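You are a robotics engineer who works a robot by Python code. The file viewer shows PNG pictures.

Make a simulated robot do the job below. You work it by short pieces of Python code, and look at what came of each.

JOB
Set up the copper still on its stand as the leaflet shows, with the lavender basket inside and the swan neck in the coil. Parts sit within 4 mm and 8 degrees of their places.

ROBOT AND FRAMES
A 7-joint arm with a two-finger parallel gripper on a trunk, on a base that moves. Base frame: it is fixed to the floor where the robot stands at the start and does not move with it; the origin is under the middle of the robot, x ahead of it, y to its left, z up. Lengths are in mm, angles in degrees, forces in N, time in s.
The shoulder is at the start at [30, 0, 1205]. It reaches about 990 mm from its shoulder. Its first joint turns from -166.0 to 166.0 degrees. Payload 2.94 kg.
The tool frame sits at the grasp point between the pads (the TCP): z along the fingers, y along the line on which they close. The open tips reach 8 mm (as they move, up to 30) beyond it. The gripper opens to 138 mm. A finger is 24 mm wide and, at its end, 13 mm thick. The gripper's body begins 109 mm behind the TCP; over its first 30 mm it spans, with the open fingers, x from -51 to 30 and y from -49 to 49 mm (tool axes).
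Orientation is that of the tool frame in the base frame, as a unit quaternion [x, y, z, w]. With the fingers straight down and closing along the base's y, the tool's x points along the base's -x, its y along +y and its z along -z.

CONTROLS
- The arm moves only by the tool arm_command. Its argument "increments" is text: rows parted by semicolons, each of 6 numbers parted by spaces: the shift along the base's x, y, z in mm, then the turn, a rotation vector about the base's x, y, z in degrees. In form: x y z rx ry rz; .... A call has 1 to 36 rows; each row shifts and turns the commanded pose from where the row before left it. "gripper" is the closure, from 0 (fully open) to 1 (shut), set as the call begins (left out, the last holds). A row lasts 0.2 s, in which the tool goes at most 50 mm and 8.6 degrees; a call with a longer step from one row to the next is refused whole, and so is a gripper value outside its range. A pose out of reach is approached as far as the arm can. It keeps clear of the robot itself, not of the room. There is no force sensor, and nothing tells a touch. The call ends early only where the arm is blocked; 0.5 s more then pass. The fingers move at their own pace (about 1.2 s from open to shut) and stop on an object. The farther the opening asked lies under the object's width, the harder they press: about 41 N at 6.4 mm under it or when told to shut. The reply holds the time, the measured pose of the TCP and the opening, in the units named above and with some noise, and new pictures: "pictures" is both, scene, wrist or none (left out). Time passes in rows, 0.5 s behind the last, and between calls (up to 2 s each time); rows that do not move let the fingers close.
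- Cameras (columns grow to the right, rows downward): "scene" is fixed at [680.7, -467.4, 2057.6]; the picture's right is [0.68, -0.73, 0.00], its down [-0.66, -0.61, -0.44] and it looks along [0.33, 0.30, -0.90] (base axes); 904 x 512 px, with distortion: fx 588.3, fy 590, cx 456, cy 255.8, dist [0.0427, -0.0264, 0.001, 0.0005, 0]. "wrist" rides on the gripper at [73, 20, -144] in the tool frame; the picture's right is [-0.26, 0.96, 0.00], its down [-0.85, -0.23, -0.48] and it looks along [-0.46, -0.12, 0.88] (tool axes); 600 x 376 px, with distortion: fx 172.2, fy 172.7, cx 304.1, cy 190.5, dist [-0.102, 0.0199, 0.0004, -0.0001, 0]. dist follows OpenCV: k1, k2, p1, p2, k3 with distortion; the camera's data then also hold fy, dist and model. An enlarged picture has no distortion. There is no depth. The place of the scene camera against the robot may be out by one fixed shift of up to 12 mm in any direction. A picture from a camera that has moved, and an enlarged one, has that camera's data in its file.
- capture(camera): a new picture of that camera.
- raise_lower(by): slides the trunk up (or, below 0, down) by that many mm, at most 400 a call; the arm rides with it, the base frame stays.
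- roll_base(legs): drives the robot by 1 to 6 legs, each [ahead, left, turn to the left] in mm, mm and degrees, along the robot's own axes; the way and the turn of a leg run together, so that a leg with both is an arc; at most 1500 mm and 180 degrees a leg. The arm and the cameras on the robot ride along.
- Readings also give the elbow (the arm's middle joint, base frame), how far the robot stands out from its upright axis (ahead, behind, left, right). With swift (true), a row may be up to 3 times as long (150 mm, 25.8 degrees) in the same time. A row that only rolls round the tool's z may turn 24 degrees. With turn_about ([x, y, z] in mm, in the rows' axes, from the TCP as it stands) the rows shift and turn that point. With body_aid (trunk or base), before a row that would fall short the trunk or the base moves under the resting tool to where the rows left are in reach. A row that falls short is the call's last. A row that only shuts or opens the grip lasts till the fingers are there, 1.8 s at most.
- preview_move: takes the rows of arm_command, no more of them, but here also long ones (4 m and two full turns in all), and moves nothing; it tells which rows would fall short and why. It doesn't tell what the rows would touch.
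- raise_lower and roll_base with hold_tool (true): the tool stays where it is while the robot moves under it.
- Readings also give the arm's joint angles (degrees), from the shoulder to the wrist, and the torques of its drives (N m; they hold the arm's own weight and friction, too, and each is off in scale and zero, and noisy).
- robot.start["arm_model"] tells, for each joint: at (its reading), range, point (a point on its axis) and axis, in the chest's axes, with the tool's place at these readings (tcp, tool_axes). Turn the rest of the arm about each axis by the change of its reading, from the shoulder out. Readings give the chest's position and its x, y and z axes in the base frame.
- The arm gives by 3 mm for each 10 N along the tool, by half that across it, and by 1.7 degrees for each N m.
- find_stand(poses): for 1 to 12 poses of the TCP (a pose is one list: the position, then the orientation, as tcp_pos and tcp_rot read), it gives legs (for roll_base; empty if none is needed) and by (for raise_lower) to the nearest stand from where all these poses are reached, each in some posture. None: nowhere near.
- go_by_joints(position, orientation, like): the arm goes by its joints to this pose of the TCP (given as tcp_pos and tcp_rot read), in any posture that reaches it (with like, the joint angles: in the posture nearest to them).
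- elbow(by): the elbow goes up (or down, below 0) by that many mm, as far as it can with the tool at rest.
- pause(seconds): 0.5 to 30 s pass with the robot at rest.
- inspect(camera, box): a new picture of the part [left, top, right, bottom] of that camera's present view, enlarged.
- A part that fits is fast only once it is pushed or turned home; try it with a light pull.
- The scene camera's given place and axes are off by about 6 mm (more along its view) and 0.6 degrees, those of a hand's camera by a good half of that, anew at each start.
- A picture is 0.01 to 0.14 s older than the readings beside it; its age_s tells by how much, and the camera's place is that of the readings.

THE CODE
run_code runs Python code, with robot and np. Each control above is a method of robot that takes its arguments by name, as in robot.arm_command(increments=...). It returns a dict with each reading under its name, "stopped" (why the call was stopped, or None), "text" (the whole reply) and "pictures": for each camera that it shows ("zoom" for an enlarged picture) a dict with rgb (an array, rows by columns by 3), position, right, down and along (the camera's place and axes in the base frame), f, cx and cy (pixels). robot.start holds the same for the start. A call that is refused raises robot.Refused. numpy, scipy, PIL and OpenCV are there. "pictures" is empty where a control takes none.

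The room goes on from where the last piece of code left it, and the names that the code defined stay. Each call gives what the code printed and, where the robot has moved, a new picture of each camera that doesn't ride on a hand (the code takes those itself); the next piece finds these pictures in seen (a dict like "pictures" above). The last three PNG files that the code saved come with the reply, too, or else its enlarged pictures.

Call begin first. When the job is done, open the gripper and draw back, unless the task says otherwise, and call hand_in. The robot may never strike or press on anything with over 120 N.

Request:
begin()

```text
The code runs in /workdir/runs/start0.
time_s: 0.0
tcp_pos: [446.8, -27.9, 1142.8]
tcp_rot: [0.0, 1.0, 0.0, 0.0]
width: 137.7
joint angles: [11.0, 9.9, 8.0, 109.2, -1.6, 61.0, -2.3]
joint torques: [0.69, -12.61, 0.27, -8.88, -0.02, -0.02, -0.09]
elbow: [124.9, -17.0, 1554.9]
trunk travel left (down, up): [-425.0, 29.0]
robot x, y, heading: [-1.8, -1.2, 0.1]
stands out: [498.0, 283.0, 283.0, 283.0]
chest position: [1.4, 0.8, 1205.1]
chest axes: [[1.0, 0.0, 0.0], [0.0, 1.0, 0.0], [0.0, 0.0, 1.0]]
at 0 s; pictures: scene
```

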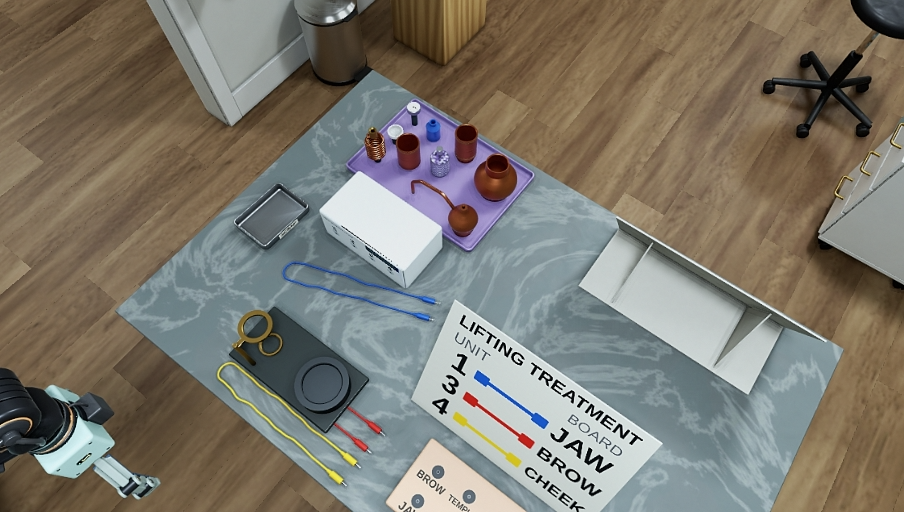

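```python
print(robot.start.keys())
print(robot.start['arm_model'])
from PIL import Image
def save(p,name):
    Image.fromarray(np.asarray(p['rgb']).astype(np.uint8)).save(name)
r=robot.inspect(camera='scene',box=[330,80,550,260]); save(r['pictures']['zoom'],'a.png')
print({k:v for k,v in r['pictures']['zoom'].items() if k!='rgb'}, r['pictures']['zoom']['rgb'].shape)
r=robot.inspect(camera='scene',box=[200,290,400,450]); save(r['pictures']['zoom'],'b.png')
r=robot.capture(camera='wrist'); save(r['pictures']['wrist'],'c.png')
print({k:v for k,v in r['pictures']['wrist'].items() if k!='rgb'})
print({k:v for k,v in robot.start['pictures']['scene'].items() if k!='rgb'})
```

```text
dict_keys(['stopped', 'text', 'time_s', 'tcp_pos', 'tcp_rot', 'width', 'joint angles', 'joint torques', 'elbow', 'trunk travel left (down, up)', 'robot x, y, heading', 'stands out', 'chest position', 'chest axes', 'pictures', 'arm_model'])
{'at': [11.03, 9.86, 8.03, 109.2, -1.58, 61.03, -2.34], 'range': [[-164.0, 164.0], [-84.0, 118.0], [-147.0, 147.0], [2.0, 147.0], [-164.0, 164.0], [-115.0, 115.0], [-172.0, 172.0]], 'point': [[30.0, 0.0, -140.0], [30.0, 0.0, 0.0], [48.2, -3.5, 106.4], [124.2, -13.5, 348.9], [238.6, -19.1, 324.6], [446.7, -27.7, 209.3], [446.7, -27.7, 139.3]], 'axis': [[0.0, 0.0, -1.0], [0.1913, 0.9815, 0.0], [0.1682, -0.0328, 0.9852], [0.0543, 0.9982, 0.0239], [0.8742, -0.036, -0.4842], [0.041, 0.9992, -0.0002], [0.0002, -0.0002, -1.0]], 'slides': [False, False, False, False, False, False, False], 'tcp': [446.7, -27.8, -62.7], 'tool_axes': [[-1.0, 0.0001, -0.0002], [0.0001, 1.0, -0.0002], [0.0002, -0.0002, -1.0]]}
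{'position': array([ 680.7, -467.4, 2057.6]), 'right': array([ 0.678, -0.735,  0.   ]), 'down': array([-0.6585, -0.6075, -0.4442]), 'along': array([ 0.3265,  0.3012, -0.8959]), 'f': 1685.6, 'cx': 497.7, 'cy': 500.9, 'age_s': 0.038} (513, 904, 3)
{'position': array([ 374.5,   -7.9, 1286.7]), 'right': array([2.607e-01, 9.654e-01, 8.000e-04]), 'down': array([ 0.8488, -0.2296,  0.4762]), 'along': array([ 0.4599, -0.1234, -0.8793]), 'f': 172.2, 'cx': 304.1, 'cy': 190.5, 'fy': 172.7, 'dist': array([-1.02e-01,  1.99e-02,  4.00e-04, -1.00e-04,  0.00e+00]), 'model': 'radial', 'age_s': 0.031}
{'position': array([ 680.7, -467.4, 2057.6]), 'right': array([ 0.678, -0.735,  0.   ]), 'down': array([-0.6585, -0.6075, -0.4442]), 'along': array([ 0.3265,  0.3012, -0.8959]), 'f': 588.3, 'cx': 456.0, 'cy': 255.8, 'fy': 590.0, 'dist': array([ 0.0427, -0.0264,  0.001 ,  0.0005,  0.    ]), 'model': 'radial', 'age_s': 0.038}
at 0 s; pictures: a.png, b.png, c.png
```

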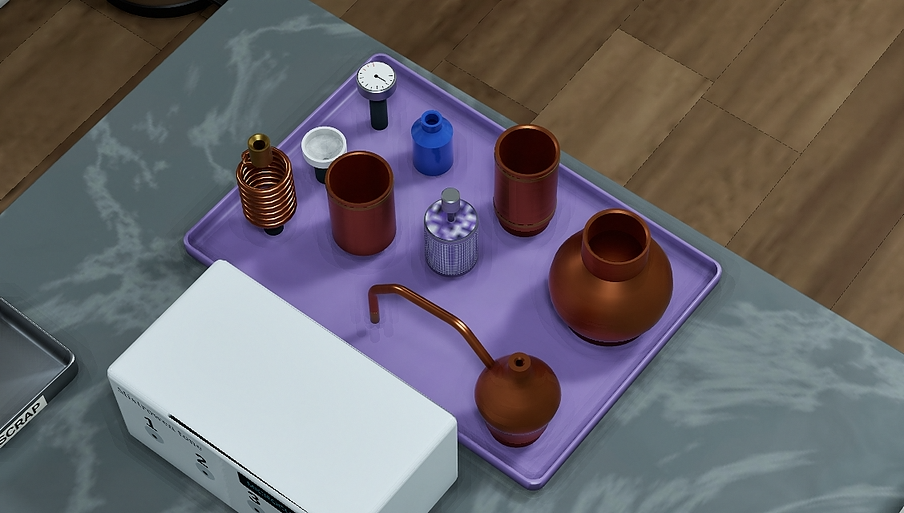

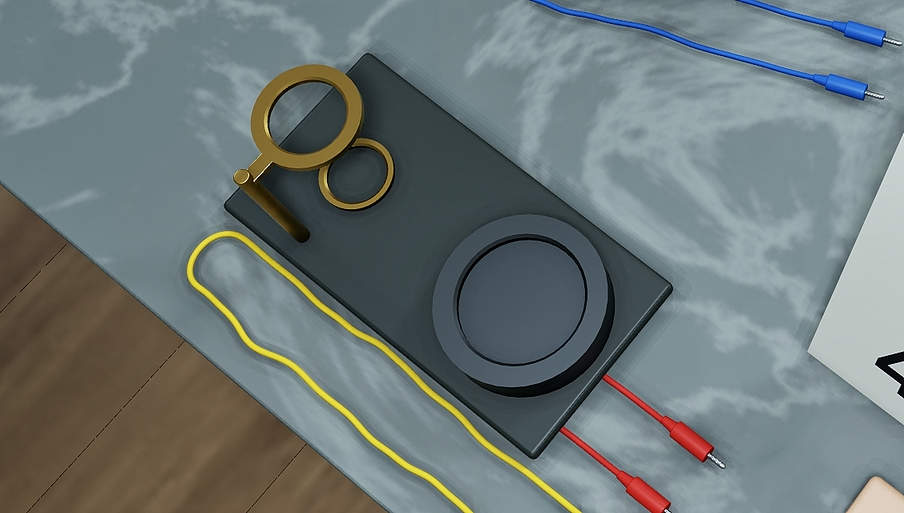

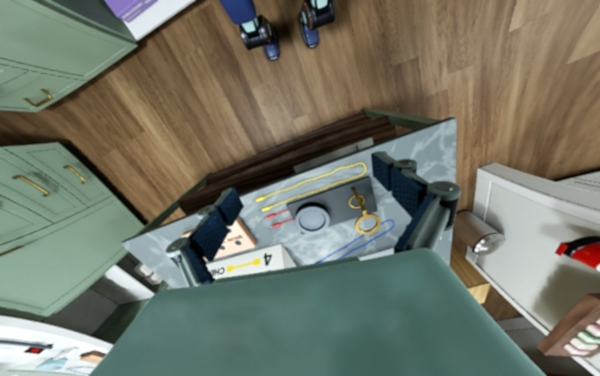

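```python
import cv2
from scipy.spatial.transform import Rotation as R
def ray(p,uv):
    K=np.array([[p['f'],0,p['cx']],[0,p.get('fy',p['f']),p['cy']],[0,0,1.]])
    d=np.array(p['dist'],float) if 'dist' in p else np.zeros(5)
    x=cv2.undistortPointsIter(np.array([[uv]],float),K,d,None,None,(cv2.TERM_CRITERIA_COUNT|cv2.TERM_CRITERIA_EPS,100,1e-9))[0,0]
    v=np.array(p['right'])*x[0]+np.array(p['down'])*x[1]+np.array(p['along'])
    return np.array(p['position'],float),v/np.linalg.norm(v)
def onz(p,uv,z):
    o,v=ray(p,uv); return o+v*(z-o[2])/v[2]
def proj(p,X):
    X=np.atleast_2d(np.array(X,float))-np.array(p['position'])
    c=np.stack([X@np.array(p['right']),X@np.array(p['down']),X@np.array(p['along'])],1)
    x=c[:,0]/c[:,2];y=c[:,1]/c[:,2]
    if 'dist' in p:
        k1,k2,p1,p2,k3=p['dist'];r2=x*x+y*y;f=1+k1*r2+k2*r2**2+k3*r2**3
        x,y=x*f+2*p1*x*y+p2*(r2+2*x*x),y*f+p1*(r2+2*y*y)+2*p2*x*y
    return np.stack([p['f']*x+p['cx'],p.get('fy',p['f'])*y+p['cy']],1)
def tri(obs):
    A=np.zeros((3,3));b=np.zeros(3)
    rs=[ray(p,uv) for p,uv in obs]
    for o,v in rs:
        M=np.eye(3)-np.outer(v,v);A+=M;b+=M@o
    X=np.linalg.solve(A,b)
    return X,[float(np.linalg.norm(np.cross(X-o,v))) for o,v in rs]
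np.set_printoptions(precision=1,suppress=True)
S0=robot.start['pictures']['scene']; W0=r['pictures']['wrist']
print(tri([(S0,(322,383)),(W0,(313,216))]))
print(tri([(S0,(117,312)),(W0,(456,119))]))
r=robot.inspect(camera='scene',box=[560,190,860,410]); save(r['pictures']['zoom'],'a.png')
r=robot.inspect(camera='wrist',box=[110,90,480,300]); save(r['pictures']['zoom'],'b.png')
r=robot.inspect(camera='wrist',box=[60,0,360,120]); save(r['pictures']['zoom'],'c.png')
```

```text
(array([714.2, -60.4, 837.6]), [9.44950227392172, 9.449502273921857])
(array([519.5, 413.9, 796.9]), [8.76849622631279, 8.768496226312722])
at 0 s; pictures: a.png, b.png, c.png
```

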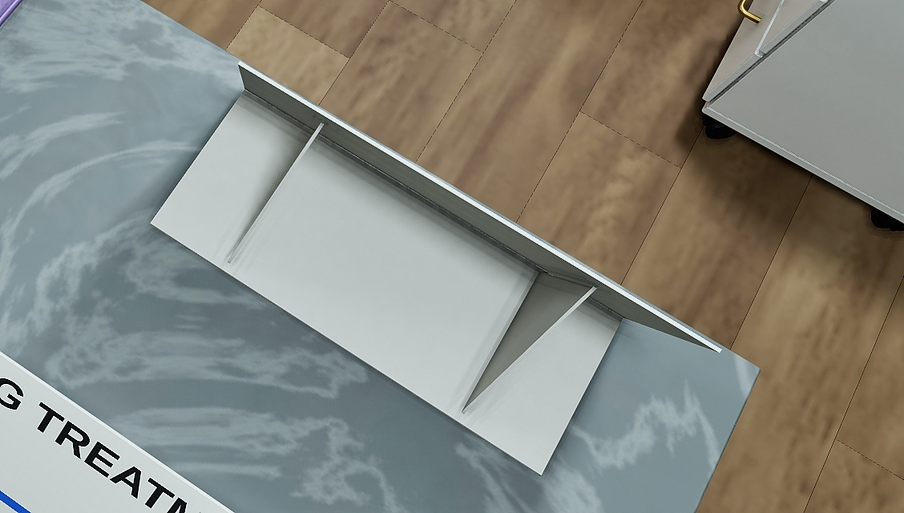

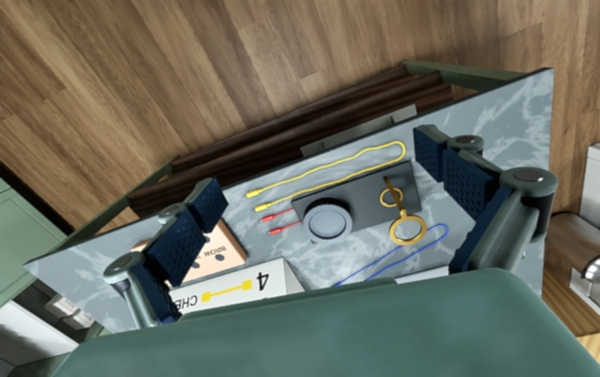

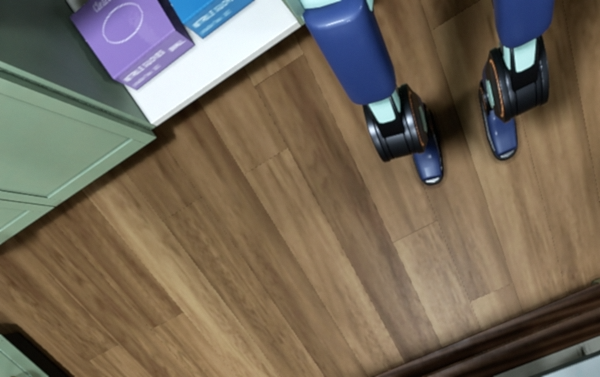

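```python
for n,uv,z in [('table NL',(117,312),800),('table FL',(373,69),800),('table FR',(843,349),800),('table right',(768,511),800),('table near',(355,511),800),
 ('easel b1',(579,287),800),('easel b2',(749,393),800),('easel f1',(619,230),800),('easel f2',(784,326),800),
 ('tray1',(346,165),810),('tray2',(419,98),810),('tray3',(535,174),810),('tray4',(470,251),810),
 ('pot',(495,188),830),('head',(463,225),830),('coil',(376,158),810),('stand1',(274,307),812),('stand2',(369,380),812),('stand3',(326,432),812),('stand4',(229,353),812),('hob',(322,383),840),
 ('bin',(340,75),0),('wood',(445,65),0),('door',(232,126),0),('cart',(820,245),0),('cart2',(903,295),0),('stool',(830,100),50),('stool w',(768,92),0),('stool w2',(803,137),0),('stool w3',(862,137),0),
 ('img tl',(0,0),0),('img tr',(903,0),0),('img br',(903,511),0),('img bl',(0,511),0),('img top',(600,0),0)]:
    print(n,onz(S0,uv,z))
for n,uv in [('cabL1',(137,46)),('cabL2',(60,108)),('cabR',(142,222)),('cabR2',(95,150)),('door',(478,168)),('door2',(600,180)),('foot',(272,58)),('leg1',(365,110)),('leg2',(205,180))]:
    print(n,onz(W0,uv,0))
print(robot.start['text'])
```

```text
table NL [517.2 422.2 800. ]
table FL [1411.1  524.7  800. ]
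table FR [1545.7 -818.6  800. ]
table right [1144.7 -862.8  800. ]
table near [ 598.2 -275.2  800. ]
easel b1 [1273.3 -308.9  800. ]
easel b2 [1322.3 -719.7  800. ]
easel f1 [1459.  -288.4  800. ]
easel f2 [1506.9 -699.6  800. ]
tray1 [1134.6  334.2  810. ]
tray2 [1418.4  350.3  810. ]
tray3 [1441.2  -38.6  810. ]
tray4 [1167.3  -63.8  810. ]
pot [1330.3    0.9  830. ]
head [1199.7  -11.4  830. ]
coil [1201.7  293.6  810. ]
stand1 [761.6 166.3 812. ]
stand2 [ 792.  -112.1  812. ]
stand3 [ 658.9 -125.1  812. ]
stand4 [627.8 154.7 812. ]
hob [719.2 -52.7 840. ]
bin [1747.9 1240.2    0. ]
wood [2118.9  928.8    0. ]
door [1232.  1367.5    0. ]
cart [2425.4 -783.7    0. ]
cart2 [ 2439.5 -1106.8     0. ]
stool [3056.5 -469.7   50. ]
stool w [2974.6 -246.8    0. ]
stool w2 [2853.3 -482.1    0. ]
stool w3 [3020.3 -664.9    0. ]
img tl [ 944.2 2803.6    0. ]
img tr [3926.3 -433.1    0. ]
img br [ 1729.9 -1424.4     0. ]
img bl [-210.8  678.     0. ]
img top [2941.4  654.4    0. ]
cabL1 [-246.4 -947.7    0. ]
cabL2 [ -109.8 -1772.5     0. ]
cabR [  964.8 -1918.2     0. ]
cabR2 [  209.2 -1794.4     0. ]
door [1228.4 1337.8    0. ]
door2 [1648.2 2460.7    0. ]
foot [  83.4 -136.9    0. ]
leg1 [543.  388.3   0. ]
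leg2 [ 729.6 -975.2    0. ]
time_s: 0.0
tcp_pos: [446.8, -27.9, 1142.8]
tcp_rot: [0.0, 1.0, 0.0, 0.0]
width: 137.7
joint angles: [11.0, 9.9, 8.0, 109.2, -1.6, 61.0, -2.3]
joint torques: [0.69, -12.61, 0.27, -8.88, -0.02, -0.02, -0.09]
elbow: [124.9, -17.0, 1554.9]
trunk travel left (down, up): [-425.0, 29.0]
robot x, y, heading: [-1.8, -1.2, 0.1]
stands out: [498.0, 283.0, 283.0, 283.0]
chest position: [1.4, 0.8, 1205.1]
chest axes: [[1.0, 0.0, 0.0], [0.0, 1.0, 0.0], [0.0, 0.0, 1.0]]
at 0 s; pictures: none, as the robot has not moved
```

```python
import time
ST={'r':robot.start}
def upd(r):
    if 'tcp_pos' in r: ST['r']=r
    return r
def P(): return np.array(ST['r']['tcp_pos'],float)
def Q(): return R.from_quat(ST['r']['tcp_rot'])
def brief(r=None):
    r=r or ST['r']
    print('t',r.get('time_s'),'stop',r.get('stopped'),'tcp',r.get('tcp_pos'),'rot',r.get('tcp_rot'),'w',r.get('width'),'\n  q',r.get('joint angles'),'base',r.get('robot x, y, heading'),'chest z',r.get('chest position')[2],'elbow',r.get('elbow'),'\n  tau',r.get('joint torques'))
def ori(az,pitch,roll=0):
    # tool z points to azimuth az, pitched 'pitch' deg below the horizontal; roll=0: camera (tool +x) on the upper/outer side
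    a=np.radians(az);p=np.radians(pitch)
    z=np.array([np.cos(a)*np.cos(p),np.sin(a)*np.cos(p),-np.sin(p)])
    x=np.array([np.cos(a)*np.sin(p),np.sin(a)*np.sin(p),np.cos(p)])
    y=np.cross(z,x)
    return R.from_matrix(np.stack([x,y,z],1))*R.from_euler('z',roll,degrees=True)
def rows_to(p0,q0,p1,q1,step=40,astep=7.5):
    dp=np.array(p1,float)-p0; rv=(q1*q0.inv()).as_rotvec(degrees=True)
    n=int(max(1,np.ceil(np.linalg.norm(dp)/step),np.ceil(np.linalg.norm(rv)/astep)))
    return [np.r_[dp/n,rv/n]]*n
def fmt(rows): return '; '.join(' '.join('%.3f'%v for v in r) for r in rows)
def send(rows,**kw):
    for i in range(0,len(rows),36):
        r=upd(robot.arm_command(increments=fmt(rows[i:i+36]),**kw))
        if r['stopped']: print('STOPPED',r['stopped']); break
    return r
def move(p=None,q=None,step=40,astep=7.5,**kw):
    p=P() if p is None else p; q=Q() if q is None else q
    return send(rows_to(P(),Q(),p,q,step,astep),**kw)
def prev(p=None,q=None):
    p=P() if p is None else p; q=Q() if q is None else q
    rows=rows_to(P(),Q(),p,q,60,12)
    return robot.preview_move(increments=fmt(rows))['text']
def cap(name=None,cam='wrist'):
    r=robot.capture(camera=cam); p=r['pictures'][cam]
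    if name: save(p,name)
    return p
def zoom(box,name=None,cam='wrist'):
    r=robot.inspect(camera=cam,box=[int(round(b)) for b in box]); p=r['pictures']['zoom']
    if name: save(p,name)
    return p
print(ori(0,90,180).as_quat())
print(prev([500,-28,1300],ori(0,30,180)))
print(prev([500,-28,1300],ori(0,90,90)))
```

```text
[ 0. -1.  0. -0.]
every row is in reach
every row is in reach
at 0 s; pictures: scene
```

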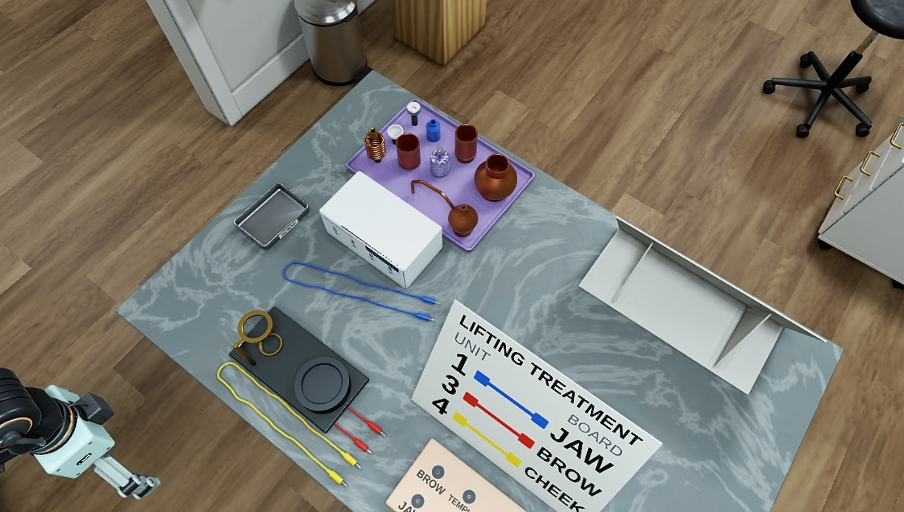

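```python
r=move([560,-28,1350],ori(0,35,180)); brief()
W1=cap(); 
def saveup(p,name,rot=0,s=1.5):
    im=Image.fromarray(np.asarray(p['rgb']).astype(np.uint8))
    im=im.resize((int(im.width*s),int(im.height*s)),Image.LANCZOS).rotate(rot,expand=True); im.save(name)
saveup(W1,'a.png',180)
r=move([400,380,1350],ori(45,45,180)); brief()
W2=cap(); saveup(W2,'b.png',180)
r=move([0,520,1350],ori(90,45,180)); brief()
W3=cap(); saveup(W3,'c.png',180)
```

```text
t 3.1 stop None tcp [559.7, -26.8, 1350.5] rot [-0.002, 0.887, 0.001, 0.461] w 137.7 
  q [-24.6, -12.9, -25.0, 116.5, -9.4, 20.5, 4.5] base [-1.8, -1.2, 0.1] chest z 1204.6 elbow [-8.5, -34.6, 1560.4] 
  tau [1.03, -6.83, 1.11, -10.72, -0.15, -1.28, -0.02]
t 5.8 stop None tcp [399.2, 381.1, 1350.0] rot [-0.351, 0.855, 0.143, 0.355] w 137.7 
  q [-50.9, -7.4, -3.7, 107.0, -4.1, 35.5, 4.7] base [-1.8, -1.2, 0.1] chest z 1205.4 elbow [24.6, -11.9, 1565.9] 
  tau [0.7, -9.66, 0.05, -11.14, -0.05, -1.13, -0.1]
t 10.9 stop None tcp [2.1, 516.5, 1348.3] rot [0.654, -0.653, -0.272, -0.269] w 137.7 
  q [-161.6, -18.4, -52.7, 108.9, -37.7, 42.3, 33.5] base [-1.8, -1.2, 0.1] chest z 1205.1 elbow [127.4, -3.2, 1552.2] 
  tau [0.99, -1.58, 2.0, -10.48, -0.39, -0.96, -0.11]
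at 11 s; pictures: scene, a.png, b.png, c.png
```

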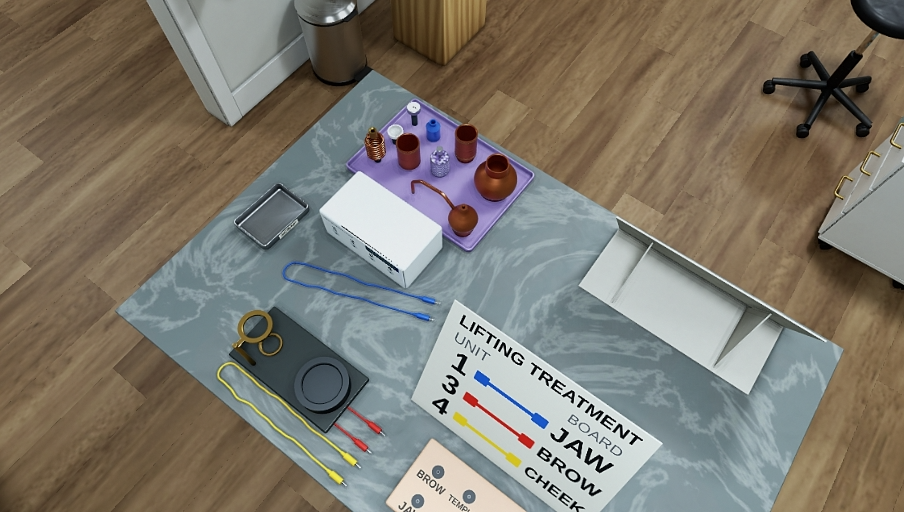

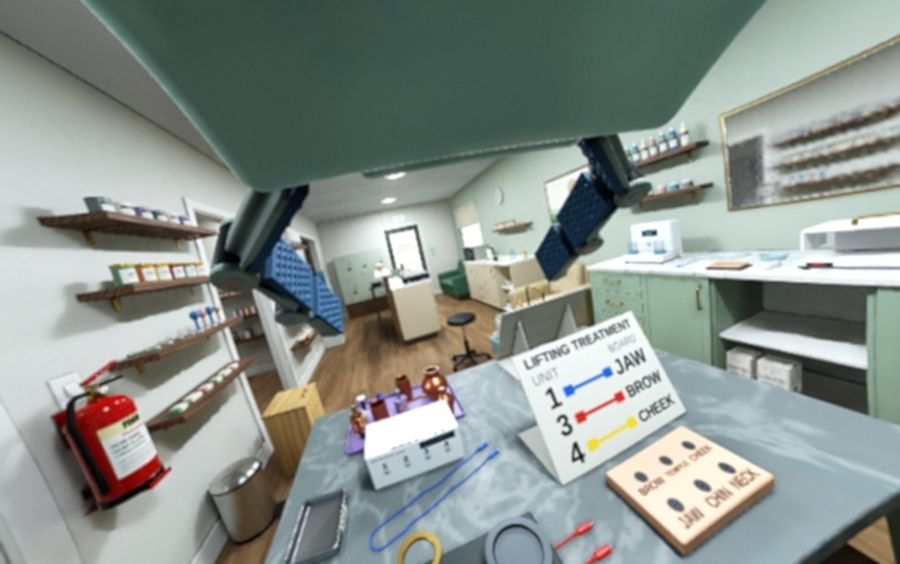

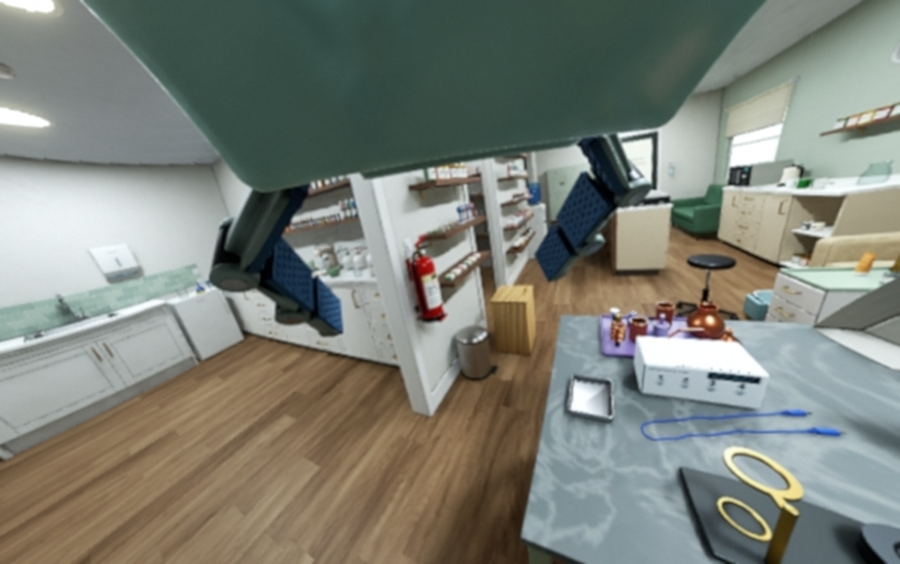

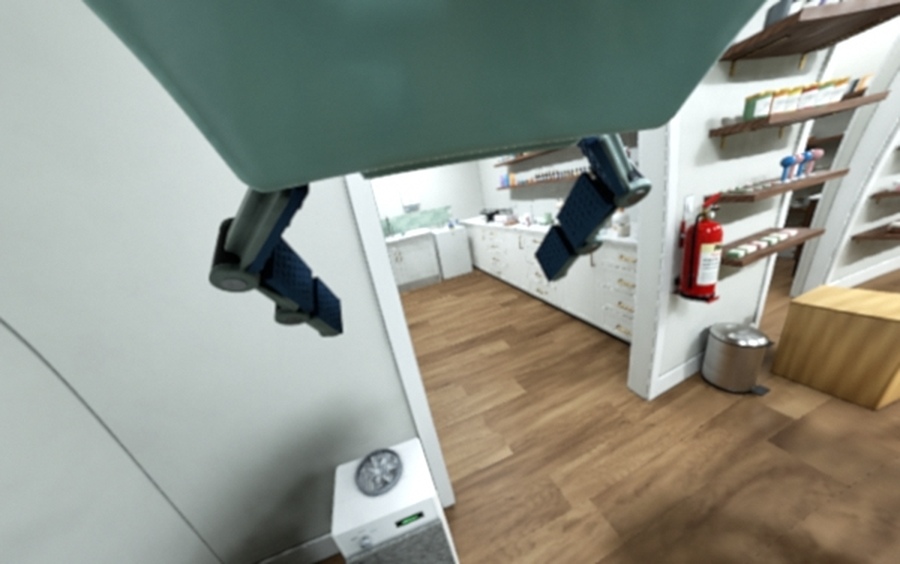

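```python
r=move([400,380,1350],ori(45,45,180))
r=move([560,0,1350],ori(0,45,180))
r=move([480,-330,1350],ori(-35,55,180)); brief()
W4=cap(); saveup(W4,'a.png',180)
r=move([150,-540,1350],ori(-75,55,180)); brief()
W5=cap(); saveup(W5,'b.png',180)
def up2(uv,s=1.5): return (599.5-(uv[0]+.5)/s, 375.5-(uv[1]+.5)/s)
for n,p,uv in [('purif',W3,(456,560)),('doorL',W3,(453,503)),('doorR',W3,(650,400)),('doorR2',W3,(628,385)),('crate',W3,(875,408)),('bin',W3,(740,393))]:
    print(n,onz(p,up2(uv),0))
```

```text
t 18.5 stop None tcp [482.2, -331.9, 1350.1] rot [0.283, 0.911, -0.091, 0.287] w 137.7 
  q [-77.2, -39.5, -73.9, 90.8, -58.7, 70.9, 36.5] base [-1.8, -1.2, 0.1] chest z 1203.0 elbow [9.9, -224.9, 1484.0] 
  tau [0.78, 10.2, 5.04, -8.06, -0.58, -0.75, -0.06]
t 20.9 stop None tcp [150.5, -539.6, 1349.8] rot [0.582, 0.755, -0.183, 0.239] w 137.7 
  q [-37.4, -45.7, -68.2, 92.6, -65.6, 76.3, 40.2] base [-1.8, -1.2, 0.1] chest z 1204.5 elbow [-148.9, -178.6, 1466.0] 
  tau [1.36, 11.41, 5.43, -7.37, -0.62, -0.68, -0.03]
purif [-120.5  949.8    0. ]
doorL [ -83.7 1173.3    0. ]
doorR [1233.8 1326.     0. ]
doorR2 [1218.9 1484.7    0. ]
crate [2115.6  915.1    0. ]
bin [1722.7 1150.1    0. ]
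at 21 s; pictures: scene, a.png, b.png
```

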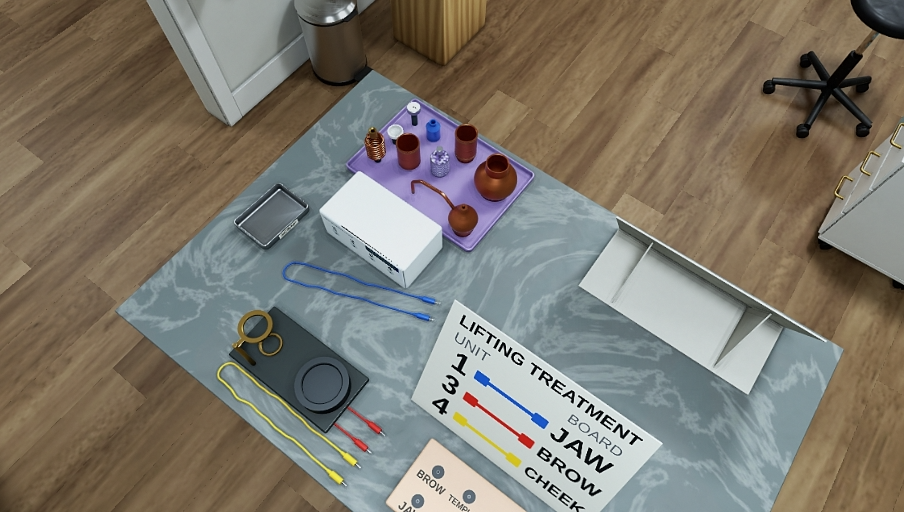

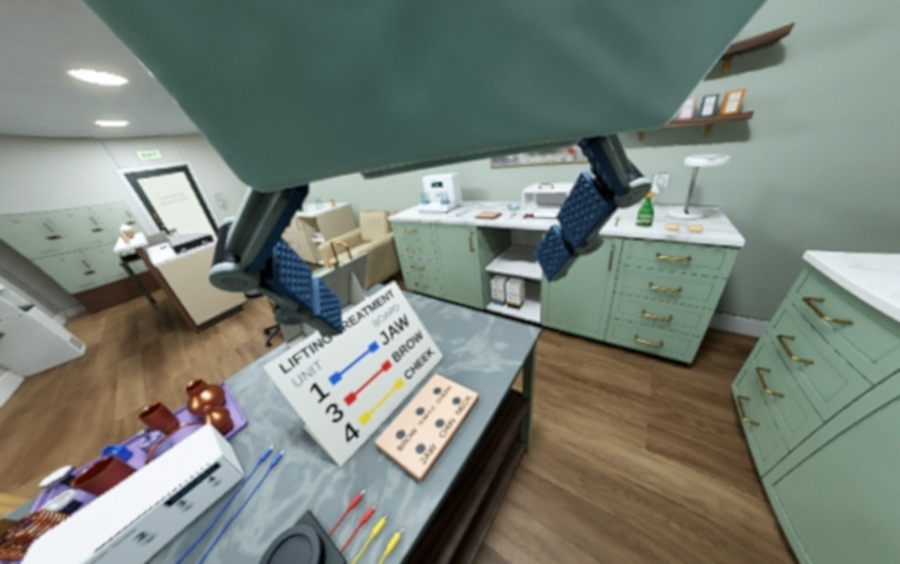

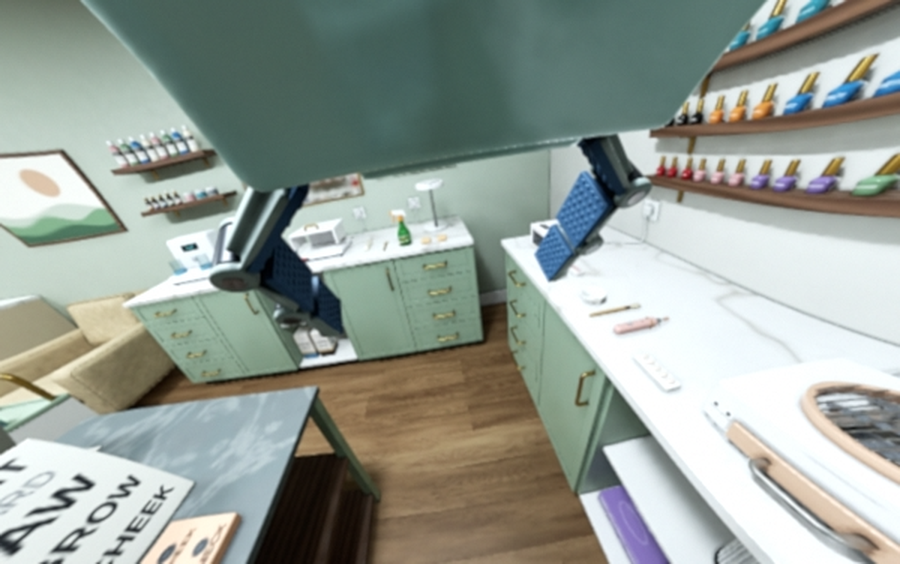

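```python
for n,p,uv,z in [('cabR right end',W5,(483,343),0),('cabR mid',W5,(357,363),0),('cabR left end',W5,(192,383),0),('sofa',W5,(110,412),0),('back cab end',W5,(513,360),0),('back cab mid',W5,(578,493),0),('back cab 2',W5,(607,563),0),('tableleg',W5,(378,500),0),('table corner',W5,(318,387),800),('table FR',W5,(95,418),800),
  ('back top',W5,(502,241),900),('back top2',W5,(610,380),900),('back top3',W5,(765,563),900),('cabR top',W5,(474,243),900),('cabR top2',W5,(124,305),900),
  ('cabR right end',W4,(690,367),0),('table corner',W4,(541,326),800),('back cab end',W4,(735,390),0)]:
    print(n,onz(p,up2(uv),z))
print(tri([(W5,up2((318,387))),(W4,up2((541,326)))]))
print(tri([(W5,up2((502,241))),(W4,up2((805,253)))]))
print(tri([(W5,up2((474,243))),(W4,up2((744,243)))]))
print('board TR',tri([(S0,(662,443)),(W1,up2((631,311))),(W4,up2((395,282)))]))
print('board TL',tri([(S0,(456,300)),(W1,up2((512,358))),(W4,up2((264,365)))]))
print('easel TL',tri([(S0,(617,218)),(W1,up2((504,315)))]))
print('easel TR',tri([(S0,(826,340)),(W1,up2((587,289)))]))
print('table NL',tri([(S0,(117,312)),(W2,up2((522,537))),(W0,(456,119))]))
print('table FL',tri([(S0,(373,69)),(W2,up2((561,316))),(W1,up2((315,419)))]))
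```

```text
cabR right end [   88.3 -1951.      0. ]
cabR mid [ 1103.3 -1843.3     0. ]
cabR left end [ 2656.2 -1696.8     0. ]
sofa [ 3213.7 -1430.8     0. ]
back cab end [ -107.  -1743.9     0. ]
back cab mid [-244.6 -898.7    0. ]
back cab 2 [-263.  -668.1    0. ]
tableleg [ 690.1 -901.7    0. ]
table corner [ 665.4 -932.4  800. ]
table FR [1517.  -830.8  800. ]
back top [  -68.3 -1760.1   900. ]
back top2 [-162.2 -797.9  900. ]
back top3 [-204.3 -502.   900. ]
cabR top [   86.1 -1784.3   900. ]
cabR top2 [ 2391.3 -1555.3   900. ]
cabR right end [   77.5 -1961.1     0. ]
table corner [ 679.  -950.1  800. ]
back cab end [ -135.8 -1890.2     0. ]
(array([ 674.4, -942.3,  798.2]), [7.177921392707948, 7.177921392707918])
(array([  -83.8, -1863.4,   860.1]), [0.16089469639055634, 0.16089469639064216])
(array([   83.1, -1911.2,   857.6]), [5.412951081559966, 5.41295108155985])
board TR (array([1017.4, -612.1, 1062.4]), [7.070008632326573, 0.9563043117815703, 6.1704773268855195])
board TL (array([ 974. , -203.2, 1065. ]), [8.920971030858444, 4.788902808534948, 6.321631940657938])
easel TL (array([1311.5, -314.1, 1060.2]), [8.174104558793784, 8.174104558794001])
easel TR (array([1362. , -723.4, 1052.4]), [6.491551149765548, 6.49155114976574])
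table NL (array([517.2, 404.5, 806. ]), [11.086607763185368, 4.974882078537773, 7.281624006837387])
table FL (array([1409.1,  513.5,  791.4]), [14.217720870183616, 9.521750040922607, 5.296630339725941])
at 21 s; pictures: none, as the robot has not moved
```

```python
r=move([480,-330,1350],ori(-35,55,180))
r=upd(robot.go_by_joints(position=[450,0,1250],orientation=list(ori(0,70,180).as_quat()),like=[0,5,0,105,0,50,0])); brief()
def goto(x,y,h,**kw):
    bx,by,bh=ST['r']['robot x, y, heading']
    d=R.from_euler('z',-bh,degrees=True).apply([x-bx,y-by,0])
    dh=(h-bh+180)%360-180
    legs=[]
    if np.hypot(d[0],d[1])>3: legs.append([float(d[0]),float(d[1]),0.])
    if abs(dh)>0.5: legs.append([0.,0.,float(dh)])
    if not legs: return ST['r']
    r=upd(robot.roll_base(legs=legs,**kw))
    if r['stopped']: print('STOPPED',r['stopped'])
    return r
r=goto(130,450,0); brief(); print(r['stands out'])
W6=cap(); saveup(W6,'a.png',180)
```

```text
Traceback (most recent call last):
  File "code8", line 3, in <module>
    r=upd(robot.go_by_joints(position=[450,0,1250],orientation=list(ori(0,70,180).as_quat()),like=[0,5,0,105,0,50,0])); brief()
          ~~~~~~~~~~~~~~~~~~^^^^^^^^^^^^^^^^^^^^^^^^^^^^^^^^^^^^^^^^^^^^^^^^^^^^^^^^^^^^^^^^^^^^^^^^^^^^^^^^^^^^^^^^^
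Refused: it found no way there; nothing moved
at 23 s; pictures: scene
```

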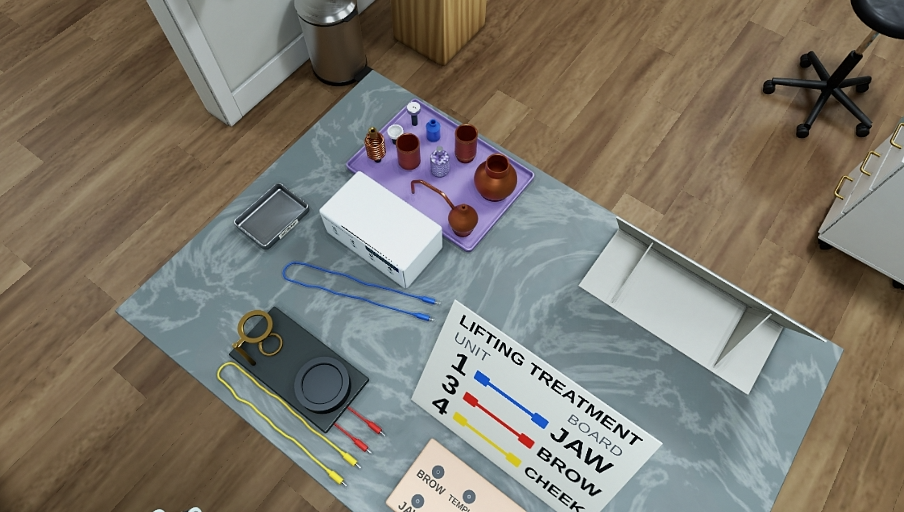

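```python
from scipy.optimize import least_squares
AM=robot.start['arm_model']
_at=np.array(AM['at']);_pt=np.array(AM['point']);_ax=np.array(AM['axis']);_ax/=np.linalg.norm(_ax,axis=1)[:,None]
_rg=np.array(AM['range']);_tcp=np.array(AM['tcp']);_ta=R.from_matrix(np.array(AM['tool_axes']).T)
def fk_chest(q,pts=False):
    M=np.eye(3);t=np.zeros(3);out=[]
    for i in range(7):
        out.append(M@_pt[i]+t)
        Ri=R.from_rotvec(_ax[i]*np.radians(q[i]-_at[i])).as_matrix()
        t=t+M@(_pt[i]-Ri@_pt[i]);M=M@Ri
    if pts: return M@_tcp+t,R.from_matrix(M)*_ta,np.array(out)
    return M@_tcp+t,R.from_matrix(M)*_ta
def chest(r=None):
    r=r or ST['r']; return np.array(r['chest position']),R.from_matrix(np.array(r['chest axes']).T)
def mkchest(x,y,h,z=1205): return np.array([x,y,z],float),R.from_euler('z',h,degrees=True)
def fk(q,ch=None):
    c,C=ch or chest(); p,o,pts=fk_chest(q,True); return c+C.apply(p),C*o,c+C.apply(pts)
def ik(p,o,q0,ch=None,w=0.02):
    ch=ch or chest()
    q0=np.clip(np.array(q0,float),_rg[:,0]+1,_rg[:,1]-1)
    def f(q):
        a,b,_=fk(q,ch); return np.r_[a-p,(b*o.inv()).as_rotvec(degrees=True)*5,w*(q-q0)]
    s=least_squares(f,q0,bounds=(_rg[:,0],_rg[:,1]))
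    return s.x,np.linalg.norm(s.fun[:6])
brief(); print(fk(ST['r']['joint angles'])[0])
r=move([560,-100,1330],ori(-10,50,180)); brief()
q,e=ik(np.array([520,0,1300]),ori(0,55,180),[0,5,0,105,0,50,0]); print(q,e)
try:
    r=upd(robot.go_by_joints(position=[520,0,1300],orientation=list(ori(0,55,180).as_quat()),like=list(q))); brief()
except robot.Refused as ex: print(ex)
```

```text
t 23.4 stop None tcp [479.8, -328.4, 1350.5] rot [0.288, 0.91, -0.091, 0.285] w 137.7 
  q [-76.9, -38.9, -73.8, 91.2, -58.3, 70.9, 37.3] base [-1.8, -1.2, 0.1] chest z 1205.0 elbow [11.0, -220.0, 1491.9] 
  tau [0.56, 9.84, 4.98, -8.01, -0.51, -0.74, -0.04]
[ 480.3 -329.8 1350.3]
t 25.3 stop None tcp [561.4, -100.9, 1329.6] rot [0.082, 0.935, -0.033, 0.342] w 137.7 
  q [-89.9, -35.0, -69.4, 103.6, -58.1, 58.2, 41.7] base [-1.8, -1.2, 0.1] chest z 1204.4 elbow [61.2, -195.8, 1506.1] 
  tau [0.83, 6.9, 4.66, -9.01, -0.51, -0.81, -0.1]
[ -0.   -7.8   0.2 110.4  -0.2  42.4   0.3] 0.002296823521477239
it found no way there; nothing moved
at 25 s; pictures: scene
```

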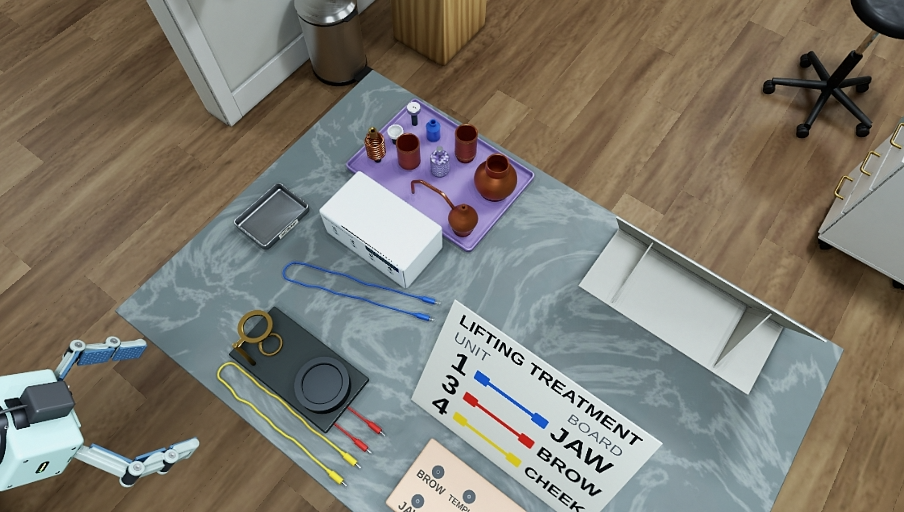

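```python
r=move([540,0,1300],ori(0,55,180)); brief()
r=upd(robot.elbow(by=100)); brief()
def goto(x,y,h,**kw):
    bx,by,bh=ST['r']['robot x, y, heading']
    d=R.from_euler('z',-bh,degrees=True).apply([x-bx,y-by,0])
    dh=(h-bh+180)%360-180
    legs=[]
    if np.hypot(d[0],d[1])>3: legs.append([float(d[0]),float(d[1]),0.])
    if abs(dh)>0.5: legs.append([0.,0.,float(dh)])
    if not legs: return ST['r']
    r=upd(robot.roll_base(legs=legs,**kw))
    if r['stopped']: print('STOPPED',r['stopped'])
    return r
r=goto(130,450,0); brief(); print(r['stands out']); print(r['text'])
W6=cap(); saveup(W6,'a.png',180)
```

```text
t 26.4 stop None tcp [539.4, -1.9, 1299.3] rot [-0.001, 0.954, 0.005, 0.301] w 137.7 
  q [-96.8, -34.7, -67.6, 107.6, -53.8, 59.4, 41.4] base [-1.8, -1.2, 0.1] chest z 1204.5 elbow [81.8, -186.8, 1507.1] 
  tau [0.2, 7.33, 4.18, -9.31, -0.44, -0.61, -0.1]
t 27.9 stop None tcp [539.1, -0.2, 1300.7] rot [0.0, 0.953, 0.002, 0.303] w 137.7 
  q [-61.8, -9.4, -55.4, 107.7, -14.6, 43.1, 11.7] base [-1.8, -1.2, 0.1] chest z 1206.4 elbow [37.5, -45.5, 1563.4] 
  tau [0.26, -3.86, 1.04, -10.3, -0.11, -0.93, -0.13]
t 32.4 stop None tcp [670.0, 450.4, 1301.2] rot [-0.004, 0.953, 0.003, 0.302] w 137.7 
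  q [-61.9, -9.5, -55.5, 107.7, -14.7, 43.2, 11.8] base [131.3, 452.7, 0.1] chest z 1204.9 elbow [164.4, 397.6, 1564.8] 
  tau [0.37, -3.98, 1.13, -10.47, -0.09, -0.88, -0.1]
[553.0, 283.0, 283.0, 283.0]
time_s: 32.4
tcp_pos: [670.0, 450.4, 1301.2]
tcp_rot: [-0.004, 0.953, 0.003, 0.302]
width: 137.7
joint angles: [-61.9, -9.5, -55.5, 107.7, -14.7, 43.2, 11.8]
joint torques: [0.37, -3.98, 1.13, -10.47, -0.09, -0.88, -0.1]
elbow: [164.4, 397.6, 1564.8]
trunk travel left (down, up): [-425.0, 28.0]
robot x, y, heading: [131.3, 452.7, 0.1]
stands out: [553.0, 283.0, 283.0, 283.0]
chest position: [132.4, 449.9, 1204.9]
chest axes: [[1.0, 0.0045, 0.0002], [-0.0045, 1.0, 0.0002], [-0.0002, -0.0002, 1.0]]
at 32 s; pictures: scene, a.png
```

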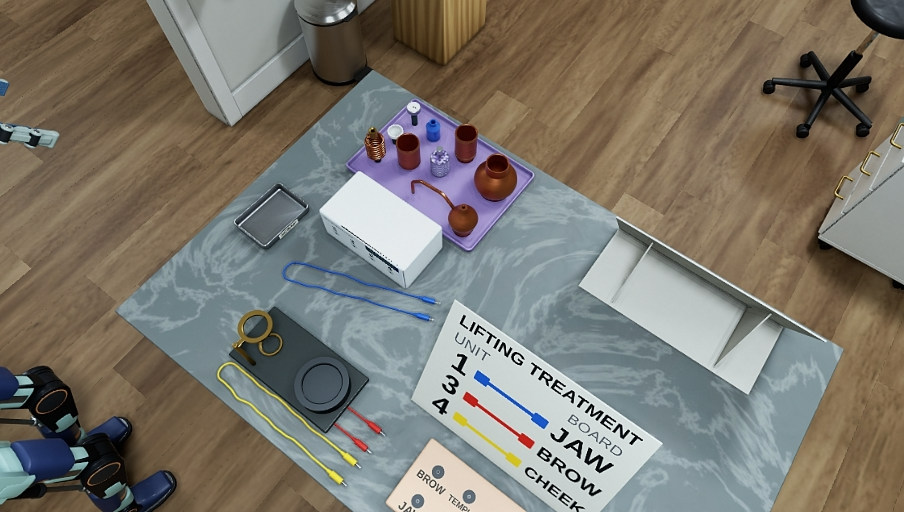

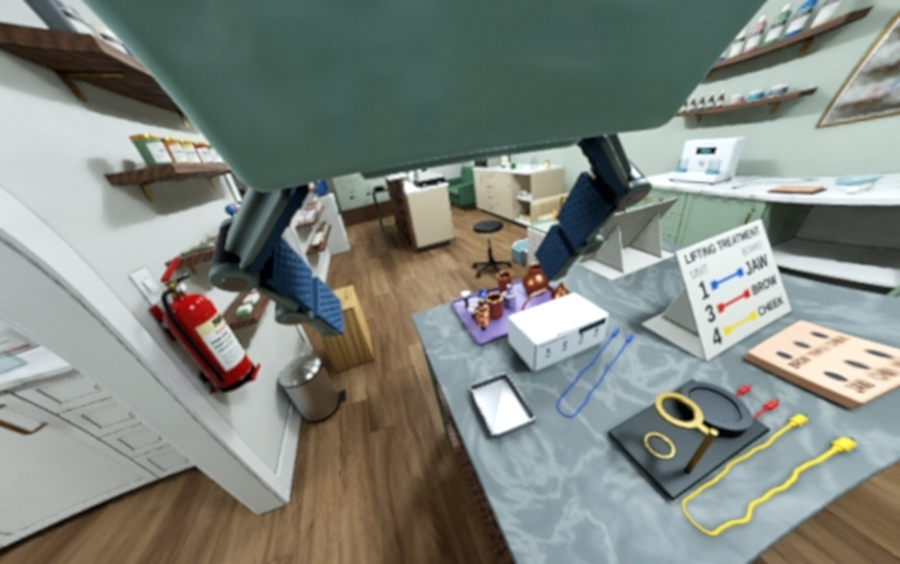

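```python
r=goto(300,790,0); brief()
r=goto(900,840,-45); brief()
r=goto(1150,830,-60); brief(); print(r['stands out'])
W7=cap(); saveup(W7,'a.png',180)
```

```text
t 36.2 stop None tcp [835.4, 792.9, 1300.1] rot [-0.004, 0.953, 0.004, 0.303] w 137.7 
  q [-61.9, -9.5, -55.5, 107.7, -14.7, 43.1, 11.8] base [296.2, 787.5, 0.3] chest z 1205.6 elbow [332.3, 740.8, 1563.0] 
  tau [0.69, -3.34, 1.1, -10.54, -0.14, -0.86, -0.04]
t 41.8 stop None tcp [1292.7, 462.9, 1300.7] rot [0.363, 0.881, -0.112, 0.28] w 137.7 
  q [-62.0, -9.5, -55.6, 107.7, -14.6, 43.1, 11.8] base [910.6, 841.3, -45.1] chest z 1205.7 elbow [902.7, 780.8, 1563.9] 
  tau [1.16, -3.09, 1.45, -10.6, -0.22, -0.81, -0.03]
t 44.6 stop None tcp [1420.9, 369.0, 1300.7] rot [0.475, 0.826, -0.148, 0.264] w 137.7 
  q [-62.0, -9.6, -55.7, 107.7, -14.5, 43.1, 11.6] base [1152.2, 835.9, -60.1] chest z 1204.4 elbow [1128.5, 780.8, 1563.4] 
  tau [0.39, -3.67, 1.64, -10.33, -0.04, -0.88, -0.11]
[554.0, 283.0, 283.0, 283.0]
at 45 s; pictures: scene, a.png
```

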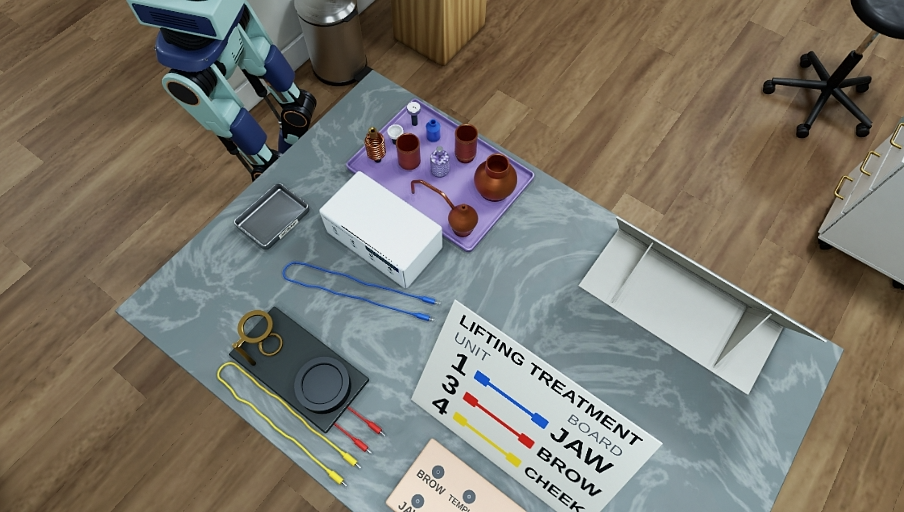

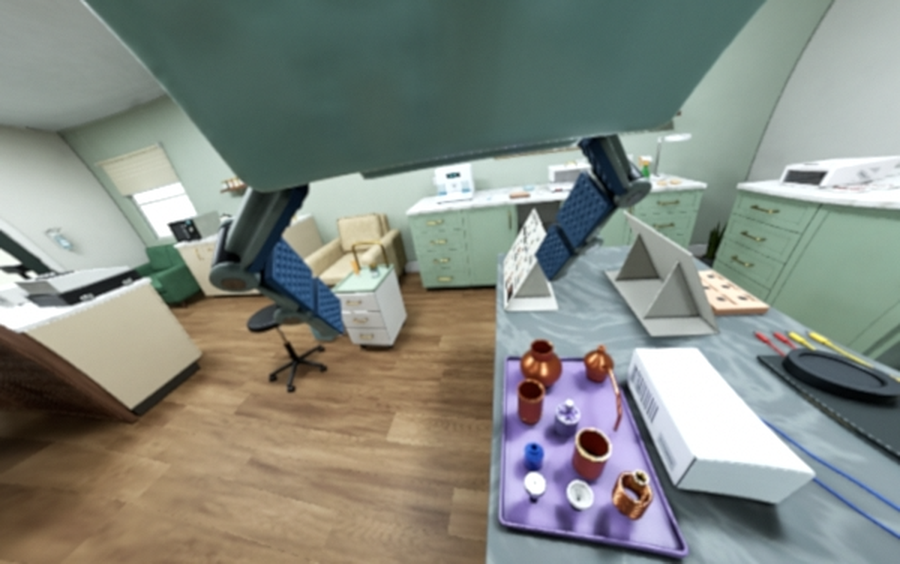

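```python
print('ext',tri([(W2,up2((432,318))),(W3,up2((698,298))),(W6,up2((232,385)))]))
r=goto(1330,825,-60); brief()
print(prev([1700,20,1330],ori(-95,35,180)))
r=move([1700,20,1330],ori(-95,35,180)); brief()
W8=cap(); saveup(W8,'a.png',180)
c=proj(W8,[[1311,-314,1060],[1362,-723,1055],[1459,-288,800],[1507,-700,800]]);print(c)
```

```text
ext (array([1303.7, 1203.8,  738.5]), [6.37021966380403, 11.743601315658813, 13.943666573946667])
t 46.8 stop None tcp [1600.0, 358.8, 1302.1] rot [0.474, 0.827, -0.148, 0.264] w 137.7 
  q [-61.9, -9.5, -55.5, 107.7, -14.7, 43.1, 11.8] base [1326.6, 825.9, -59.9] chest z 1205.6 elbow [1302.8, 768.6, 1564.7] 
  tau [0.58, -3.29, 1.13, -10.42, -0.13, -0.85, -0.06]
would fall short: row 6 (row 6: the arm is stretched; short by 16.0 mm and 2.0 degrees; no clear posture reaches the last pose from here; it does with the base 100.0 mm ahead and 0.0 to the left; it does with the tool turned by [-22.0, -10.0, 17.0] degrees about the base axes; with body_aid the robot looks for a place from which the rows are in reach)
t 49.4 stop None tcp [1696.3, 36.4, 1328.2] rot [0.647, 0.612, -0.331, 0.311] w 137.7 
  q [-7.4, 64.0, -53.7, 8.9, 21.1, 64.8, 34.7] base [1327.0, 825.9, -59.9] chest z 1205.6 elbow [1526.7, 516.9, 1342.0] 
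  tau [0.72, -26.49, -1.19, -6.69, -0.57, -1.04, -0.11]
[[208.9 153.7]
 [267.  171.5]
 [231.3  75.6]
 [280.7 123. ]]
at 49 s; pictures: scene, a.png
```

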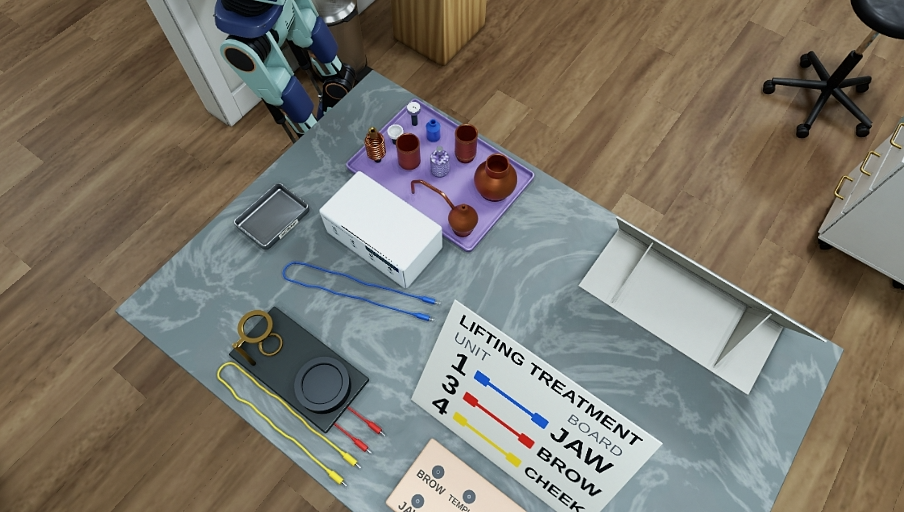

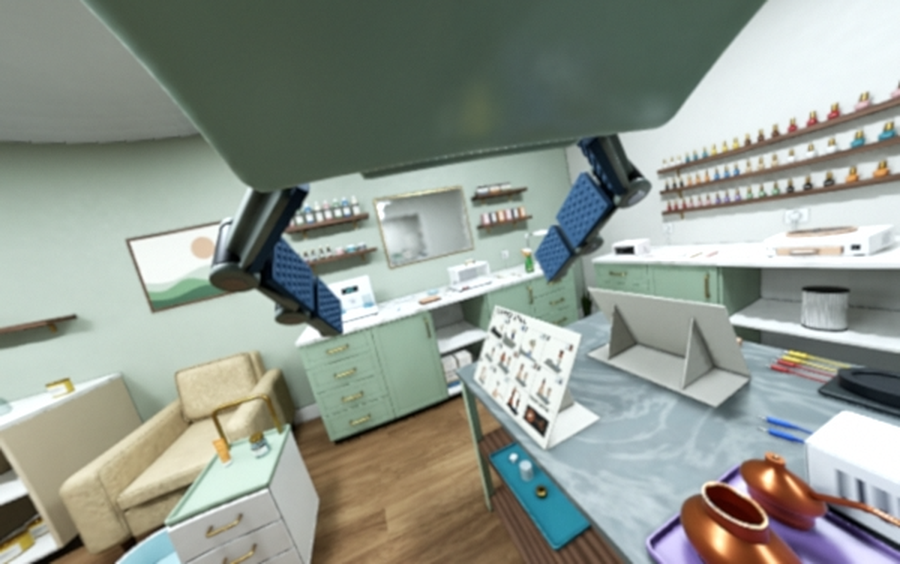

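```python
Z1=zoom([195,62,300,185]); saveup(Z1,'a.png',180,2)
print(Z1['f'],Z1['rgb'].shape)
def rectify(p,c00,c10,c01,W,H):
    c00,c10,c01=[np.array(c,float) for c in (c00,c10,c01)]
    u,v=np.meshgrid(np.linspace(0,1,W),np.linspace(0,1,H))
    X=c00+u[...,None]*(c10-c00)+v[...,None]*(c01-c00)
    uv=proj(p,X.reshape(-1,3)).reshape(H,W,2).astype(np.float32)
    return cv2.remap(np.asarray(p['rgb']),uv[...,0],uv[...,1],cv2.INTER_CUBIC)
im=rectify(Z1,[1295,-290,1085],[1350,-745,1085],[1470,-268,785],1200,900)
Image.fromarray(im[:,::-1]).save('b.png')
Z2=zoom([200,0,290,90]); saveup(Z2,'c.png',180,1.5)
```

```text
478.0 (377, 600, 3)
at 49 s; pictures: a.png, b.png, c.png
```

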